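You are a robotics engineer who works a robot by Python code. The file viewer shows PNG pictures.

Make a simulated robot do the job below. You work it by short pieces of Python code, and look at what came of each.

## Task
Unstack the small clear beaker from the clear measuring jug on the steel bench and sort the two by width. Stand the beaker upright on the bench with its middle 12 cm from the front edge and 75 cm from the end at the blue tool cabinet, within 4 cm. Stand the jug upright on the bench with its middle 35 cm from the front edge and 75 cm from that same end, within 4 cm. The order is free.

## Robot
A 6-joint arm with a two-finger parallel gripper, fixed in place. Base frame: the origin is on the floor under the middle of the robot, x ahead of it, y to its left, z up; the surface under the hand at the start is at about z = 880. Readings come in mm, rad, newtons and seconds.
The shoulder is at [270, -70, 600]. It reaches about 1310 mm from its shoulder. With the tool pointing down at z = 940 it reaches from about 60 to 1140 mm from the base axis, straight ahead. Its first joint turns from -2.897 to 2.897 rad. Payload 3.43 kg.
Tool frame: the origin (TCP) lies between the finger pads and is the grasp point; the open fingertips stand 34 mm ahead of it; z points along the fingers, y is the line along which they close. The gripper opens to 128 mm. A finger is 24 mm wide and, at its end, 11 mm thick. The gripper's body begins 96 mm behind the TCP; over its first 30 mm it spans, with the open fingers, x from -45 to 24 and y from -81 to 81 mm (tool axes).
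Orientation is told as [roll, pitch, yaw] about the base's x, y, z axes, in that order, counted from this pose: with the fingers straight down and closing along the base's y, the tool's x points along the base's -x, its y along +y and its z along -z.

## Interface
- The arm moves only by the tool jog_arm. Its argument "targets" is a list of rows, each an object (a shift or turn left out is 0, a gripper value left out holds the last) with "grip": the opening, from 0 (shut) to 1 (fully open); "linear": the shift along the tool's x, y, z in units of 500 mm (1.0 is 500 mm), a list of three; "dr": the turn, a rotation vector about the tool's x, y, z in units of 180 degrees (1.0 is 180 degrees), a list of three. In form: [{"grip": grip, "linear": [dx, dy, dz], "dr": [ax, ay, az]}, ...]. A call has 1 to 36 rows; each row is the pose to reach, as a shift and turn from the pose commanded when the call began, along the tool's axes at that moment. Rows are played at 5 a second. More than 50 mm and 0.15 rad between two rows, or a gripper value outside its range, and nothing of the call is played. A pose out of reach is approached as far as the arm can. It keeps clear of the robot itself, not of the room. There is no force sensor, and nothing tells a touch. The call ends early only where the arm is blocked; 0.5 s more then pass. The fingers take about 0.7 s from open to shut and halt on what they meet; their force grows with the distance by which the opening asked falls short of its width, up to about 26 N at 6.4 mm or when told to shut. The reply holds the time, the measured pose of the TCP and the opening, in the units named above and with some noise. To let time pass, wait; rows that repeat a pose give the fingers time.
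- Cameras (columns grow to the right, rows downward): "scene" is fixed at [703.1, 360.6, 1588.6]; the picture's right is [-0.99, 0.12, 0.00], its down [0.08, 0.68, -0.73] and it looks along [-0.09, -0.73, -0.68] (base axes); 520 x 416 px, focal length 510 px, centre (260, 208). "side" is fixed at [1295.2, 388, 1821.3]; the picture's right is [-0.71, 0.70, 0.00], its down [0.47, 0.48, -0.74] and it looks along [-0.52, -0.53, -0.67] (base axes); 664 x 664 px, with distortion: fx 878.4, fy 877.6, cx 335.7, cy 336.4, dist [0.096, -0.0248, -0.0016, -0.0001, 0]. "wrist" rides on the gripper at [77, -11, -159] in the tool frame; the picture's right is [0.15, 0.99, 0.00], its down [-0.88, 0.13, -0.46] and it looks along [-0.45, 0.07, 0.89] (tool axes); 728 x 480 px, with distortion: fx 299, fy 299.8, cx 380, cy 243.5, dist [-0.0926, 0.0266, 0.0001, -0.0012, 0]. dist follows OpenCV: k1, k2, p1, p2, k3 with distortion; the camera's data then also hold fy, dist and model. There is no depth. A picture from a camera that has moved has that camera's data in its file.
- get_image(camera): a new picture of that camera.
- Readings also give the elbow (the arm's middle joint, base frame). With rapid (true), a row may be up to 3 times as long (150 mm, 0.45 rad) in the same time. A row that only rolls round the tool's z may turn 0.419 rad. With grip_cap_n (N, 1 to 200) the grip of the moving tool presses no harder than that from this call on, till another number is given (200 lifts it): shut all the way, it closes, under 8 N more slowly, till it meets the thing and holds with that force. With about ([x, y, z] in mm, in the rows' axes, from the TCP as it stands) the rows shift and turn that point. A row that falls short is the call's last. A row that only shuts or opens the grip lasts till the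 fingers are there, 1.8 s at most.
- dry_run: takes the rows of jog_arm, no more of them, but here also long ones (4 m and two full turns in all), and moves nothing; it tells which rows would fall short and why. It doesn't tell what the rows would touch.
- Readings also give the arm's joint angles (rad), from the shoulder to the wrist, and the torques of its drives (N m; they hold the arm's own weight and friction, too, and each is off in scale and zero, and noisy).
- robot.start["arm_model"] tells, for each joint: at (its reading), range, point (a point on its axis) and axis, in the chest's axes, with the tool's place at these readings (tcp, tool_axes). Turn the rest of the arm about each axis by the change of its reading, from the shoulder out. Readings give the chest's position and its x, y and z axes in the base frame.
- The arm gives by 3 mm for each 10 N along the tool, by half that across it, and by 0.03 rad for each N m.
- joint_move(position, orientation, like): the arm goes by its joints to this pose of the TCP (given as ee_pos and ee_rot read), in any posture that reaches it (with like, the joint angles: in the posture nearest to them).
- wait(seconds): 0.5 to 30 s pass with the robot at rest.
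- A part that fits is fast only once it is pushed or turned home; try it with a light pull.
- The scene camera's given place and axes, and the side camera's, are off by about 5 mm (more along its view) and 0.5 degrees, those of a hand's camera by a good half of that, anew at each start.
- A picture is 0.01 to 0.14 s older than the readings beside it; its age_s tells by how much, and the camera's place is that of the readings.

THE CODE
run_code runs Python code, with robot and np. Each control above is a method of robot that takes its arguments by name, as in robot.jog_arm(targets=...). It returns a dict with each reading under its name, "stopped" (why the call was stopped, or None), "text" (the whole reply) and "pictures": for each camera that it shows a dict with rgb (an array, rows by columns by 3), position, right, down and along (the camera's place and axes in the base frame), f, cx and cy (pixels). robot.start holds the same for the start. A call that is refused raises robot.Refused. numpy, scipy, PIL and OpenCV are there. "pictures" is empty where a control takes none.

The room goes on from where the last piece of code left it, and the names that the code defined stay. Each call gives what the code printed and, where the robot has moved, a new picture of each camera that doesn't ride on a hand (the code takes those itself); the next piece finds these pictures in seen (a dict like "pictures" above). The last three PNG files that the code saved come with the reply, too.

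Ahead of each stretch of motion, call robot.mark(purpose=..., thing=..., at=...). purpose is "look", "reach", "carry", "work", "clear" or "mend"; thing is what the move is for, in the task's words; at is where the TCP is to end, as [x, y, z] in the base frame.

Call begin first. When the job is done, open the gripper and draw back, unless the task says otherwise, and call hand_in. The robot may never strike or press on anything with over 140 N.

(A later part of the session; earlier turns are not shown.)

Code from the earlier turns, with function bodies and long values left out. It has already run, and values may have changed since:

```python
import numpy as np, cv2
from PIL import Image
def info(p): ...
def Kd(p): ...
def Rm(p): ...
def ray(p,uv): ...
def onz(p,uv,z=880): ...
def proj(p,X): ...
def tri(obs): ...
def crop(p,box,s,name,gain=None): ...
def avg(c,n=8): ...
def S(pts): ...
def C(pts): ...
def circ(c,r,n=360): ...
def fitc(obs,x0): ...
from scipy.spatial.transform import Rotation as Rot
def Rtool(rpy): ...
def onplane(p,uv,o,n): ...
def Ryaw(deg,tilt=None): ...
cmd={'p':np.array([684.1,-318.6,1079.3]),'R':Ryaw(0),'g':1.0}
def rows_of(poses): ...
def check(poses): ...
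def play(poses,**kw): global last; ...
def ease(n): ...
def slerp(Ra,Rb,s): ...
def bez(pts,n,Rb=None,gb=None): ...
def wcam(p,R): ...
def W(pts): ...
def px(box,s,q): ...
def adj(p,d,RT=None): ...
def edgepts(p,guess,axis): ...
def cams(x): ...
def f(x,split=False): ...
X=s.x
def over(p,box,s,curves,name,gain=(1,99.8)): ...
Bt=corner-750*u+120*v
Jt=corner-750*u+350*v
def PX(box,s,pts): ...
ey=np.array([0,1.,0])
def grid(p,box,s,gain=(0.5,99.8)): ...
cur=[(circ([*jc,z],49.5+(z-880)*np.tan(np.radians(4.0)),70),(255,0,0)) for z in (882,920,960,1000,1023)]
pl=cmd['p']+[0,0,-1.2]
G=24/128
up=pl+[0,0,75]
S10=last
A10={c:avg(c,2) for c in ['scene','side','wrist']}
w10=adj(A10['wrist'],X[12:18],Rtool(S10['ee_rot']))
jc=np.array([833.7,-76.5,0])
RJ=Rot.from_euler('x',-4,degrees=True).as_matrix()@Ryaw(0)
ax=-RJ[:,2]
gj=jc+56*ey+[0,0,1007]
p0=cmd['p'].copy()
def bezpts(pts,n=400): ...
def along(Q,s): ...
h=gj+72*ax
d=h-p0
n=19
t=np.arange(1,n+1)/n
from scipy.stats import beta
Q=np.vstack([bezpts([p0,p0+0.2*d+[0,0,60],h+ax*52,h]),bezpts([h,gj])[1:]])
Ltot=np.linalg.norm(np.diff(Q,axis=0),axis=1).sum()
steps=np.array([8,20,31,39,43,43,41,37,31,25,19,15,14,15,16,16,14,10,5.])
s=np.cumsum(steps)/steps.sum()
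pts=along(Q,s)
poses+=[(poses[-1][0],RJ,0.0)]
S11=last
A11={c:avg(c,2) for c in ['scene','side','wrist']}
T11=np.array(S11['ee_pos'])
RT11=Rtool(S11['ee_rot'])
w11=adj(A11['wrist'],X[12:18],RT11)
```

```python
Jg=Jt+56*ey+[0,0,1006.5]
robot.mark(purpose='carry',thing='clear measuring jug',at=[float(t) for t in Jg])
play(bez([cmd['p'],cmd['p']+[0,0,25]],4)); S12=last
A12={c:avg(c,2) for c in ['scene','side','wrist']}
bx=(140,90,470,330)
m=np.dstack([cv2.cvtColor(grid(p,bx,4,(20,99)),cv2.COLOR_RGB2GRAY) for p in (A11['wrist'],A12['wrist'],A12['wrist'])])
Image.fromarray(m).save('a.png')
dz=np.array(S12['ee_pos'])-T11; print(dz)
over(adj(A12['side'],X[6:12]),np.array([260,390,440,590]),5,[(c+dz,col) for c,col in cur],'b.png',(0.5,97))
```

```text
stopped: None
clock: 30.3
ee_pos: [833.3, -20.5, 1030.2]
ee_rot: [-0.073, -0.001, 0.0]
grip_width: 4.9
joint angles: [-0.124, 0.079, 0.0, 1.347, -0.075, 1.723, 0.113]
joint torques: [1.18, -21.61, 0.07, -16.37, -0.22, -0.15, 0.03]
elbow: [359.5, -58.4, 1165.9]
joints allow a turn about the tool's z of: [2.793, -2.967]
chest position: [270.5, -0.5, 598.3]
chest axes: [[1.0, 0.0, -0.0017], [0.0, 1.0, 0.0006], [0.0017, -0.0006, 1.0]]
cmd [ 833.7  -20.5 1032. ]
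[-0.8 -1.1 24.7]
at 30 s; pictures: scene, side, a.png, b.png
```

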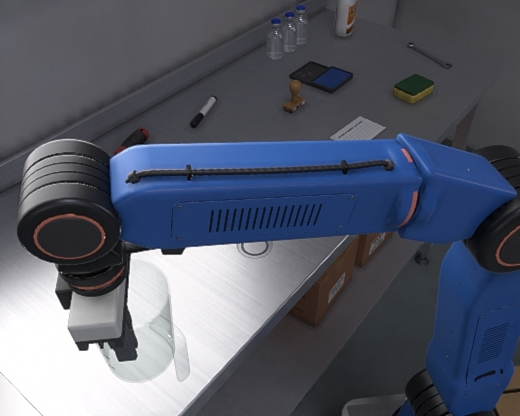

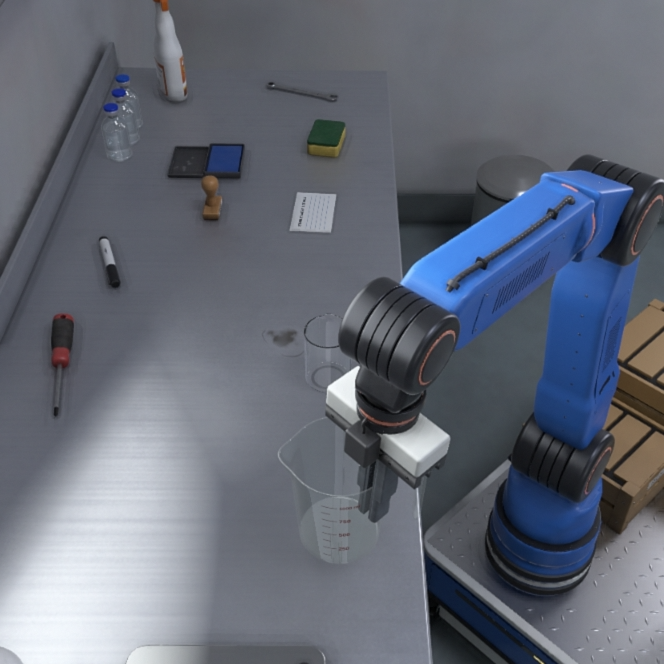

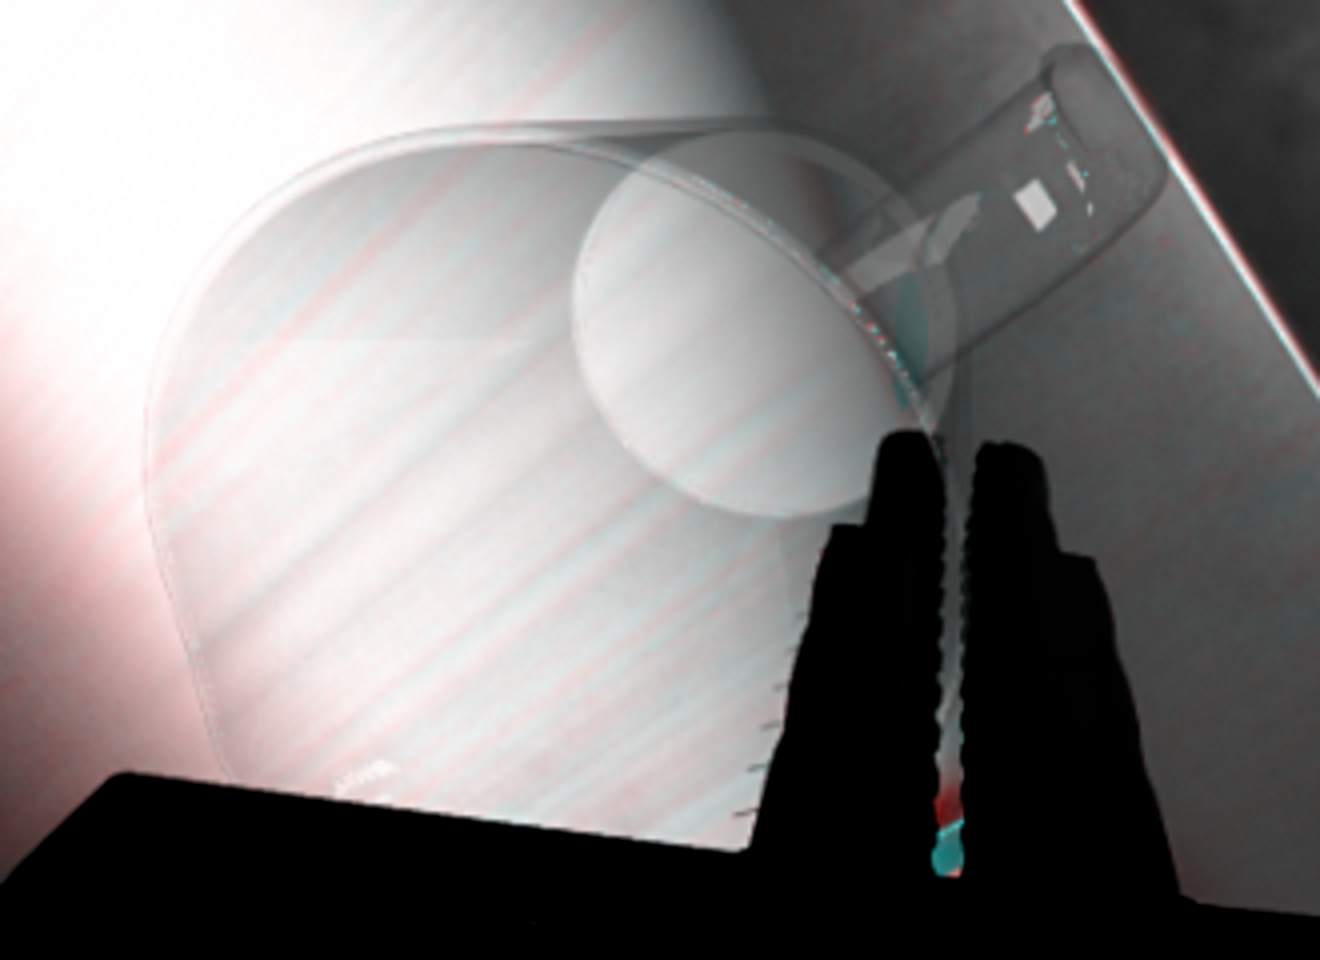

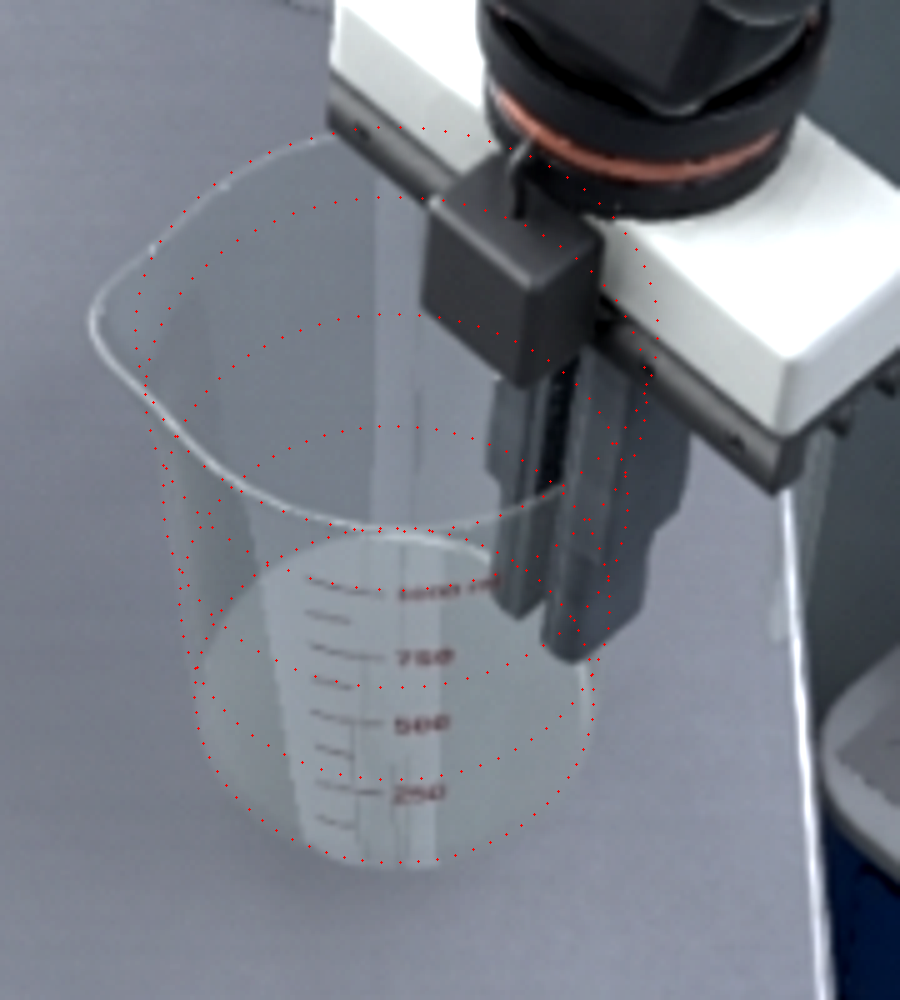

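```python
p0=cmd['p'].copy(); Jg=Jt+56*ey+[0,0,1006.3]; d=Jg-p0; d[2]=0
h=Jg+[0,0,10]
Q=np.vstack([bezpts([p0,p0+0.4*d+[0,0,12],Jg+[0,0,42],h+[0,0,25],h]),bezpts([h,Jg])[1:]])
steps=np.array([5,13,22,30,35,38,39,39,37,34,30,25,20,15,12,9,7,5,3.]); print(np.linalg.norm(np.diff(Q,axis=0),axis=1).sum(),steps.sum())
pts=along(Q,np.cumsum(steps)/steps.sum())
poses=[(p,RJ,0.0) for p in pts]
print(np.round(pts)); print(check(poses)); dr=robot.dry_run(targets=rows_of(poses))['text']; print(dr)
if 'every row' in dr:
    play(poses); S13=last
    A13={c:avg(c,2) for c in ['scene','side','wrist']}
    m=np.dstack([cv2.cvtColor(grid(p,bx,4,(20,99)),cv2.COLOR_RGB2GRAY) for p in (A11['wrist'],A13['wrist'],A13['wrist'])])
    Image.fromarray(m).save('a.png')
    cur2=[(circ([Jt[0],Jt[1],z],49.5+(z-880)*np.tan(np.radians(4.0)),60),(255,0,0)) for z in (882,1023)]
    over(adj(A13['side'],X[6:12]),np.array([100,260,260,430]),6,cur2,'b.png',(0.5,97))
```

```text
405.4814436392334 418.0
[[ 833.  -25. 1032.]
 [ 832.  -38. 1033.]
 [ 830.  -59. 1035.]
 [ 828.  -88. 1037.]
 [ 825. -122. 1038.]
 [ 822. -158. 1040.]
 [ 818. -196. 1041.]
 [ 815. -234. 1042.]
 [ 812. -270. 1043.]
 [ 809. -302. 1043.]
 [ 806. -331. 1042.]
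 [ 804. -355. 1041.]
 [ 802. -375. 1038.]
 [ 801. -389. 1035.]
 [ 800. -398. 1029.]
 [ 800. -401. 1021.]
 [ 800. -401. 1014.]
 [ 800. -401. 1009.]
 [ 800. -401. 1006.]]
[np.float64(37.831878486708085), 0]
every row is in reach
stopped: None
clock: 35.1
ee_pos: [800.8, -400.5, 1007.1]
ee_rot: [-0.073, -0.001, -0.002]
grip_width: 4.9
joint angles: [0.532, 0.155, 0.0, 1.297, -0.063, 1.648, -0.536]
joint torques: [0.77, -26.2, 0.96, -16.65, -0.14, -0.25, -0.05]
elbow: [385.2, -136.1, 1160.1]
joints allow a turn about the tool's z of: [3.491, -2.443]
chest position: [270.5, -1.1, 598.4]
chest axes: [[1.0, 0.0, -0.0016], [0.0, 1.0, 0.0015], [0.0016, -0.0015, 1.0]]
cmd [ 800.05 -401.28 1006.3 ]
at 35 s; pictures: scene, side, a.png, b.png
```

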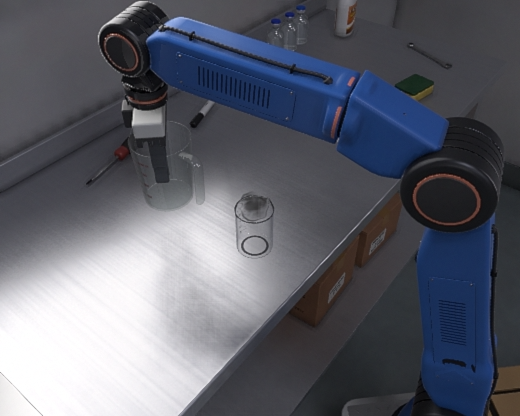

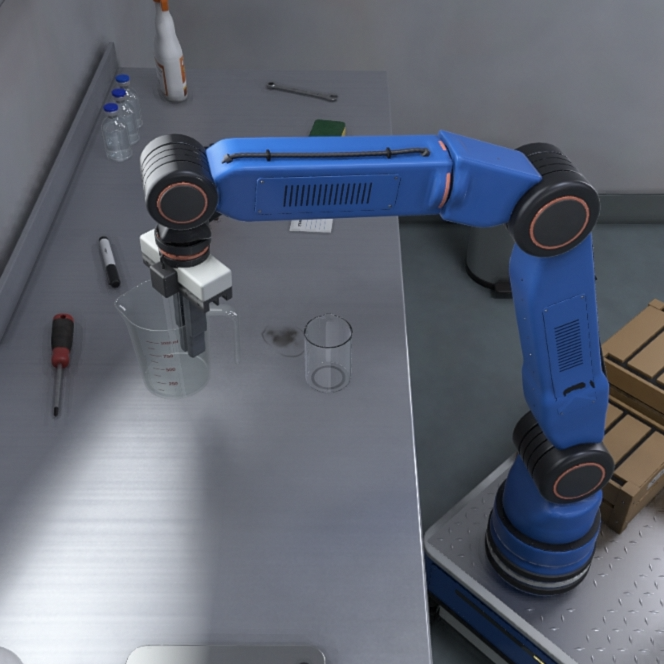

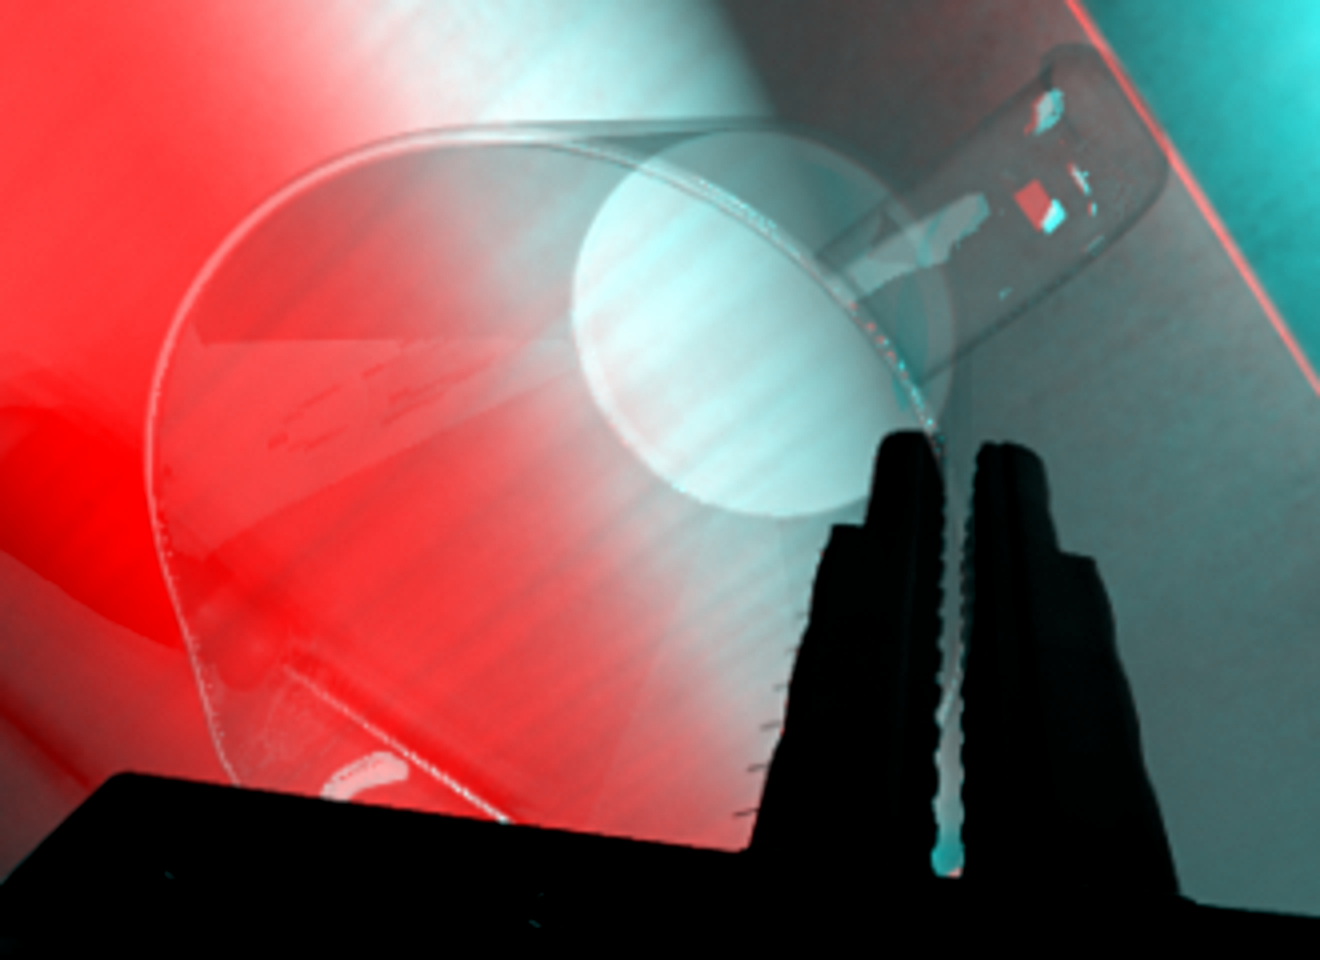

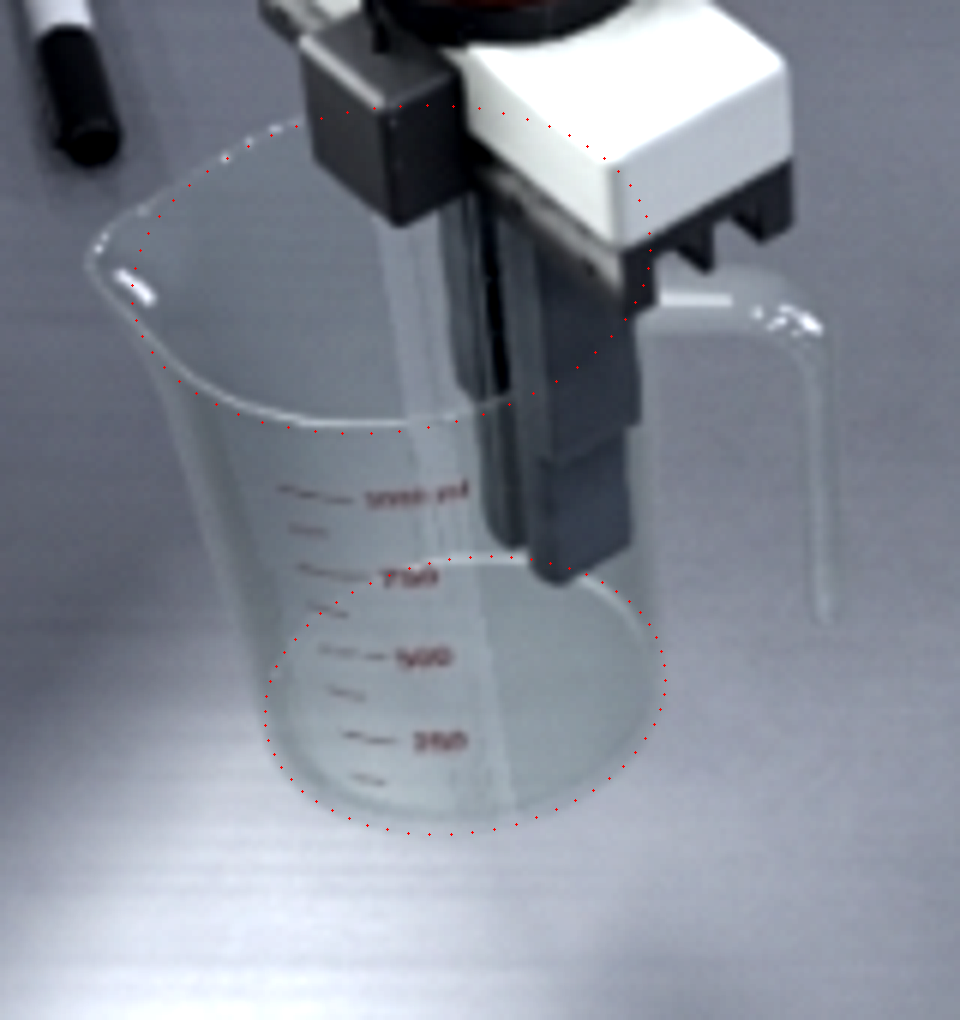

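```python
pl=cmd['p']+[0,0,-2.2]
h=pl+70*ax; end=np.array([765.,-360,1125])
robot.mark(purpose='clear',thing='clear measuring jug',at=[float(t) for t in end])
poses=[(pl,RJ,0.0),(pl,RJ,G)]
Q=np.vstack([bezpts([pl,h]),bezpts([h,h+35*ax,end])[1:]])
steps=np.array([6,15,22,26,26,23,18,11,4.]); s=np.cumsum(steps)/steps.sum(); pts=along(Q,s)
gs=[G,G,G,G,0.4,0.7,1,1,1]; rs=[0,0,0,0,0.25,0.55,0.8,0.95,1]
poses+=[(p,slerp(RJ,Ryaw(0),k),g) for p,g,k in zip(pts,gs,rs)]
print(np.round(pts),check(poses)); dr=robot.dry_run(targets=rows_of(poses))['text']; print(dr)
if 'every row' in dr:
    play(poses); S14=last
    A14={c:avg(c,4) for c in ['scene','side','wrist']}
    cur2=[(circ([Jt[0],Jt[1],z],49.5+(z-880)*np.tan(np.radians(4.0)),60),(255,0,0)) for z in (882,1023)]+[(circ([Bt[0],Bt[1],z],r_,40),(255,0,0)) for z,r_ in ((881,33),(973,34.3))]
    over(adj(A14['side'],X[6:12]),np.array([90,260,430,420]),4,cur2,'a.png',(0.5,97))
    over(adj(A14['scene'],X[0:6]),np.array([110,100,310,280]),6,cur2,'b.png',(0.5,97))
    crop(A14['wrist'],(0,0,728,480),2,'c.png')
```

```text
[[ 800. -401. 1010.]
 [ 800. -400. 1024.]
 [ 800. -398. 1046.]
 [ 800. -397. 1071.]
 [ 796. -391. 1095.]
 [ 786. -380. 1111.]
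 [ 775. -369. 1120.]
 [ 768. -363. 1124.]
 [ 765. -360. 1125.]] [np.float64(25.27543994240304), 0.020943951023931966]
every row is in reach
stopped: None
clock: 38.0
ee_pos: [762.6, -358.9, 1125.7]
ee_rot: [-0.005, 0.003, 0.0]
grip_width: 128.2
joint angles: [0.527, 0.154, 0.0, 1.04, -0.005, 1.944, -0.529]
joint torques: [0.98, -23.55, 0.64, -14.94, -0.05, -0.1, 0.01]
elbow: [381.8, -134.8, 1159.8]
joints allow a turn about the tool's z of: [3.491, -2.443]
chest position: [270.5, -1.1, 598.4]
chest axes: [[1.0, 0.0, -0.0016], [0.0, 1.0, 0.0015], [0.0016, -0.0015, 1.0]]
cmd [ 765. -360. 1125.]
at 38 s; pictures: scene, side, a.png, b.png, c.png
```

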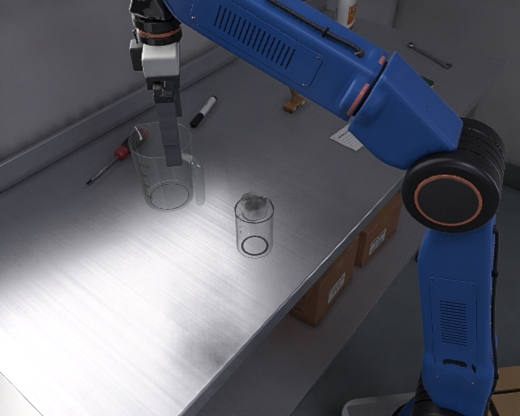

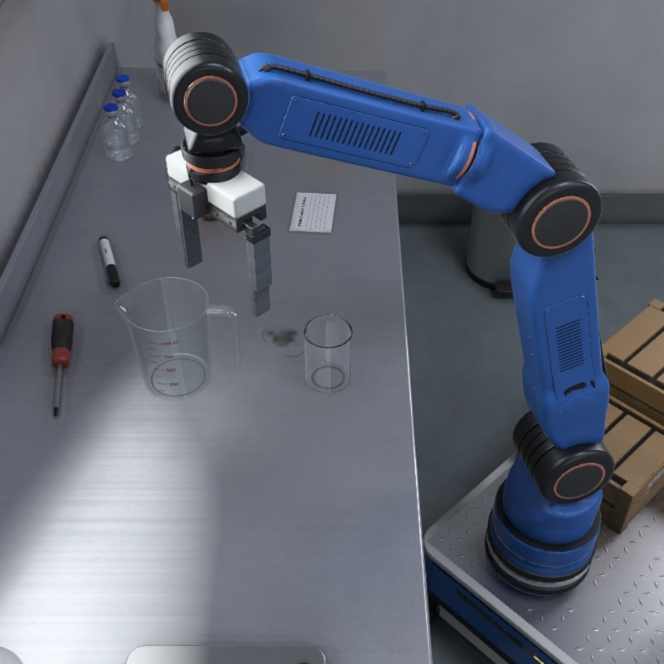

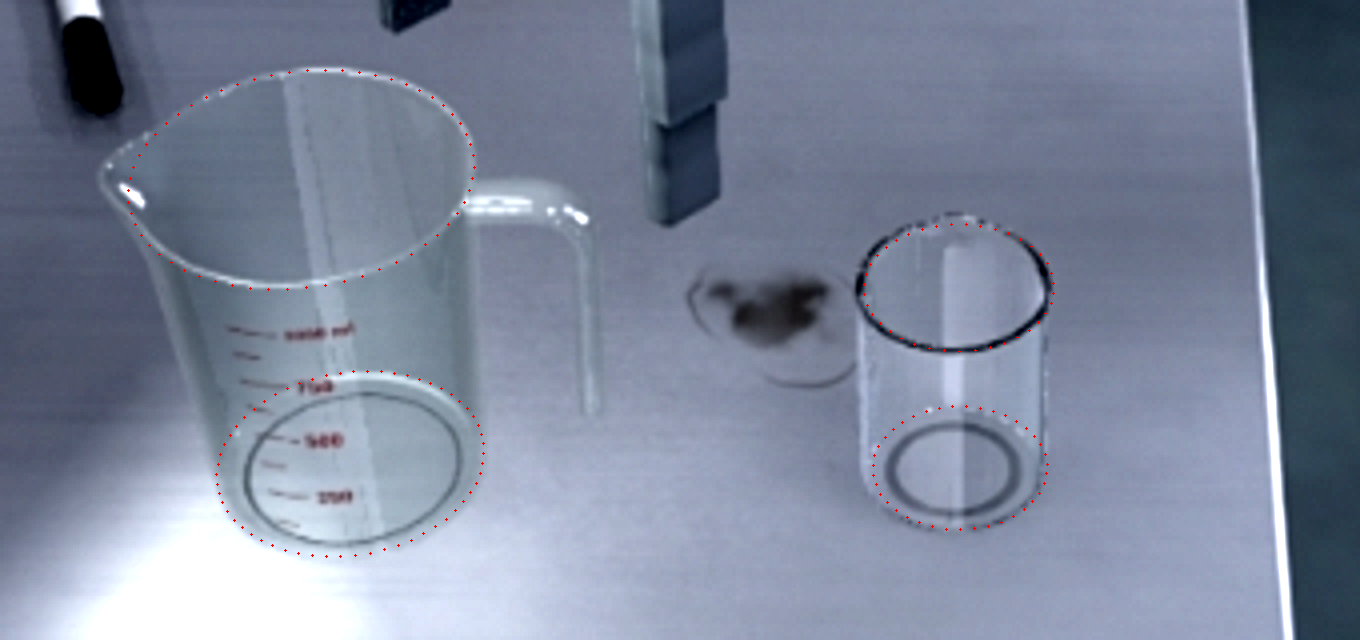

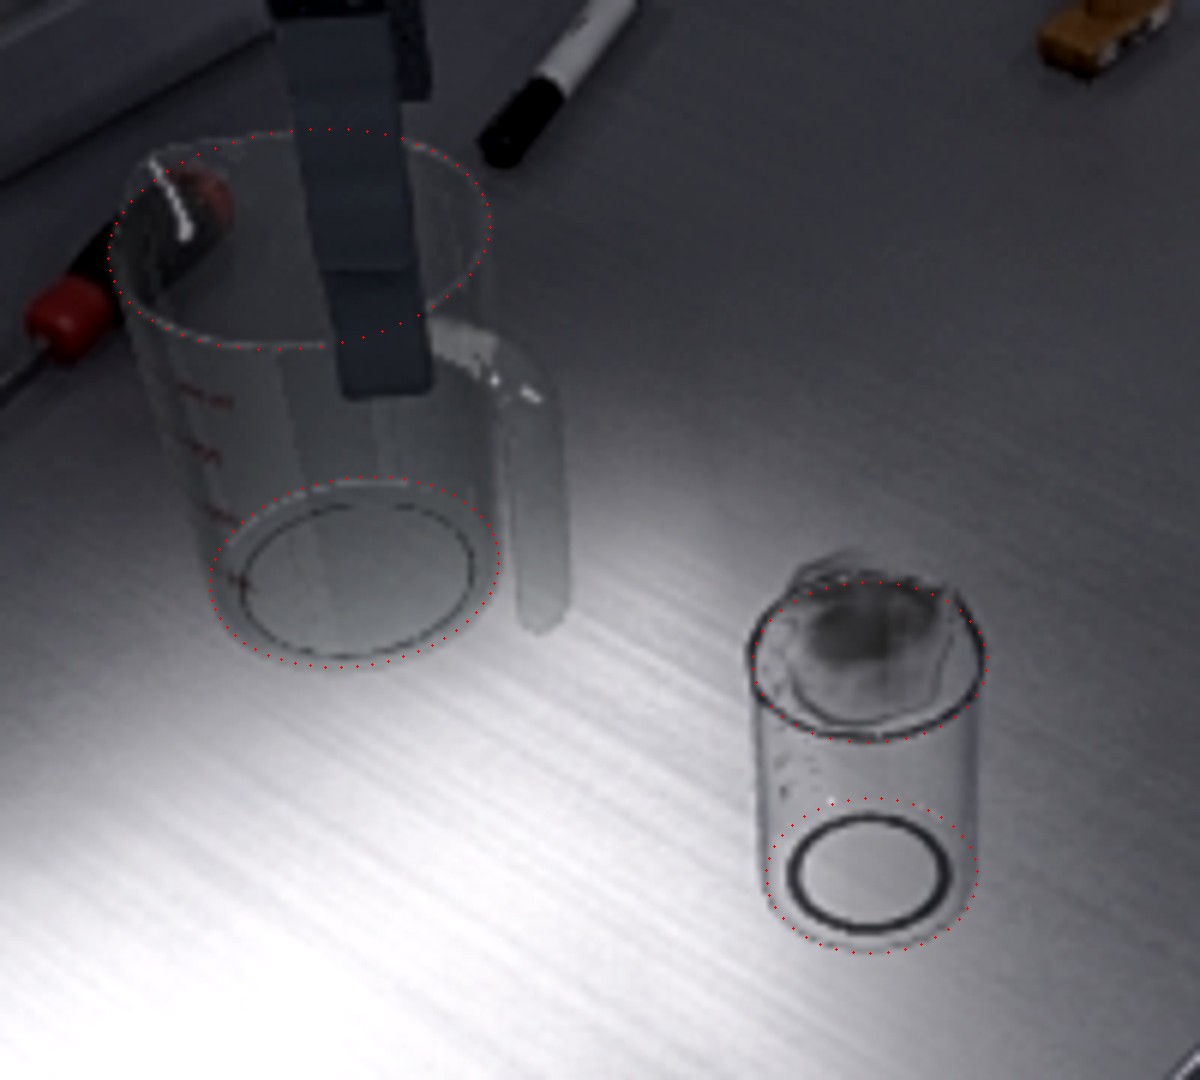

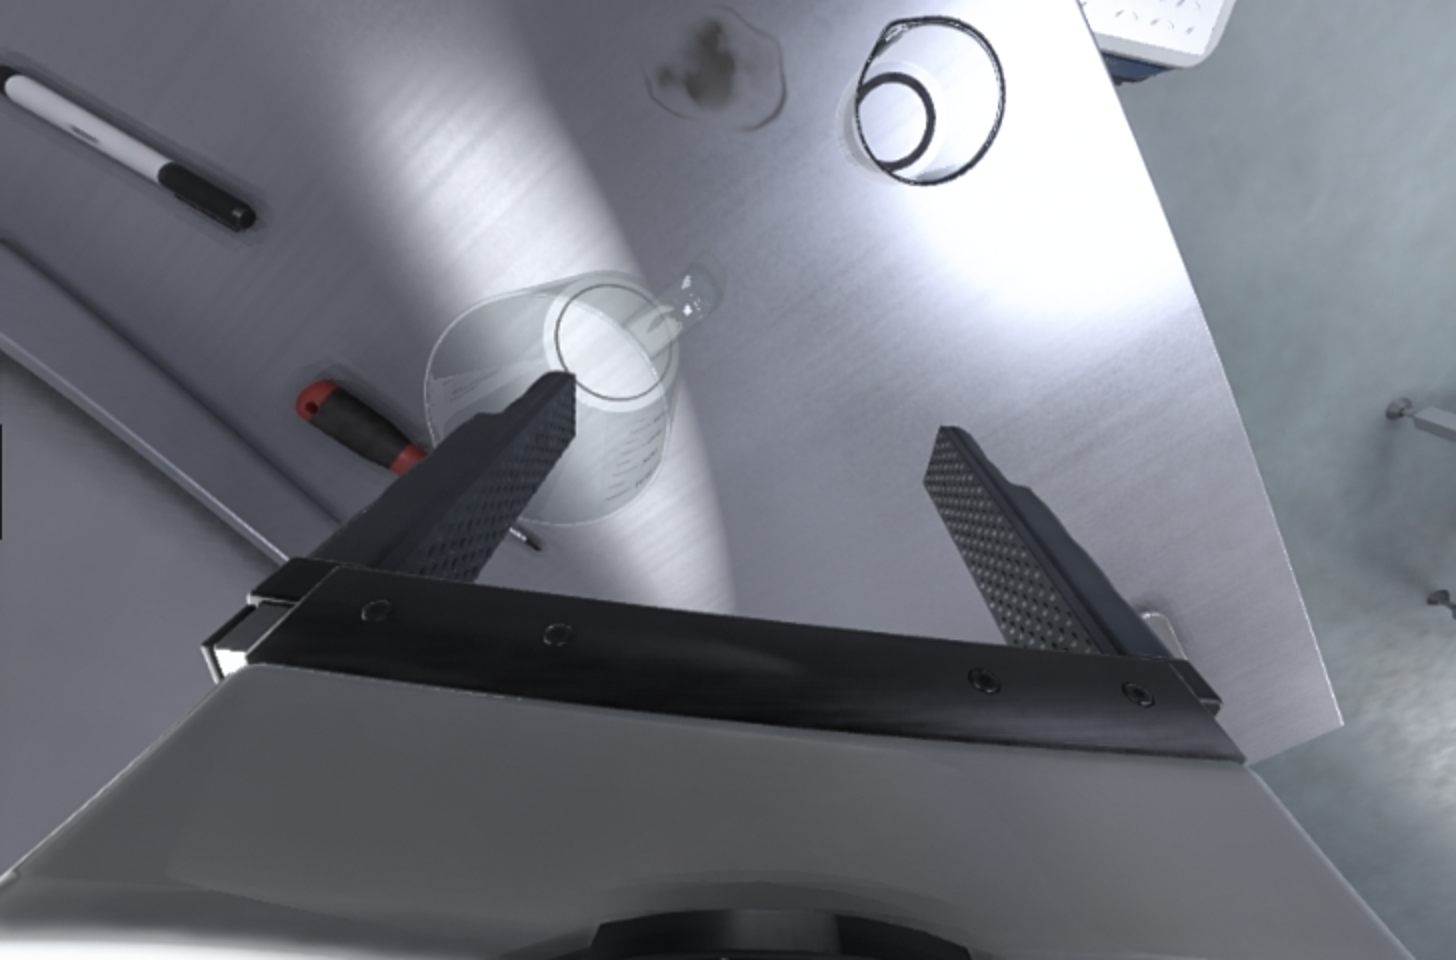

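```python
w14=adj(A14['wrist'],X[12:18],Rtool(S14['ee_rot']))
c_=onz(w14,(671,362),878.5); e_=onz(w14,(565,65),878.5)
uu=(c_-e_)/np.linalg.norm(c_-e_); vv=np.array([uu[1],-uu[0],0])
for nm,q in (('beaker',(445.5,60)),('jug',(307,171))):
    p=onz(w14,q,878.5); print(nm,p,'from front',round((p-c_)@vv),'from cabinet end',round((c_-p)@uu))
print('corner',c_)
```

```text
beaker [ 637.79 -296.67  878.5 ] from front 120 from cabinet end 750
jug [ 799.16 -454.78  878.5 ] from front 346 from cabinet end 748
corner [1082.08  319.31  878.5 ]
at 38 s; pictures: none, as the robot has not moved
```

Request:
hand_in()

```text
Handed in.
```

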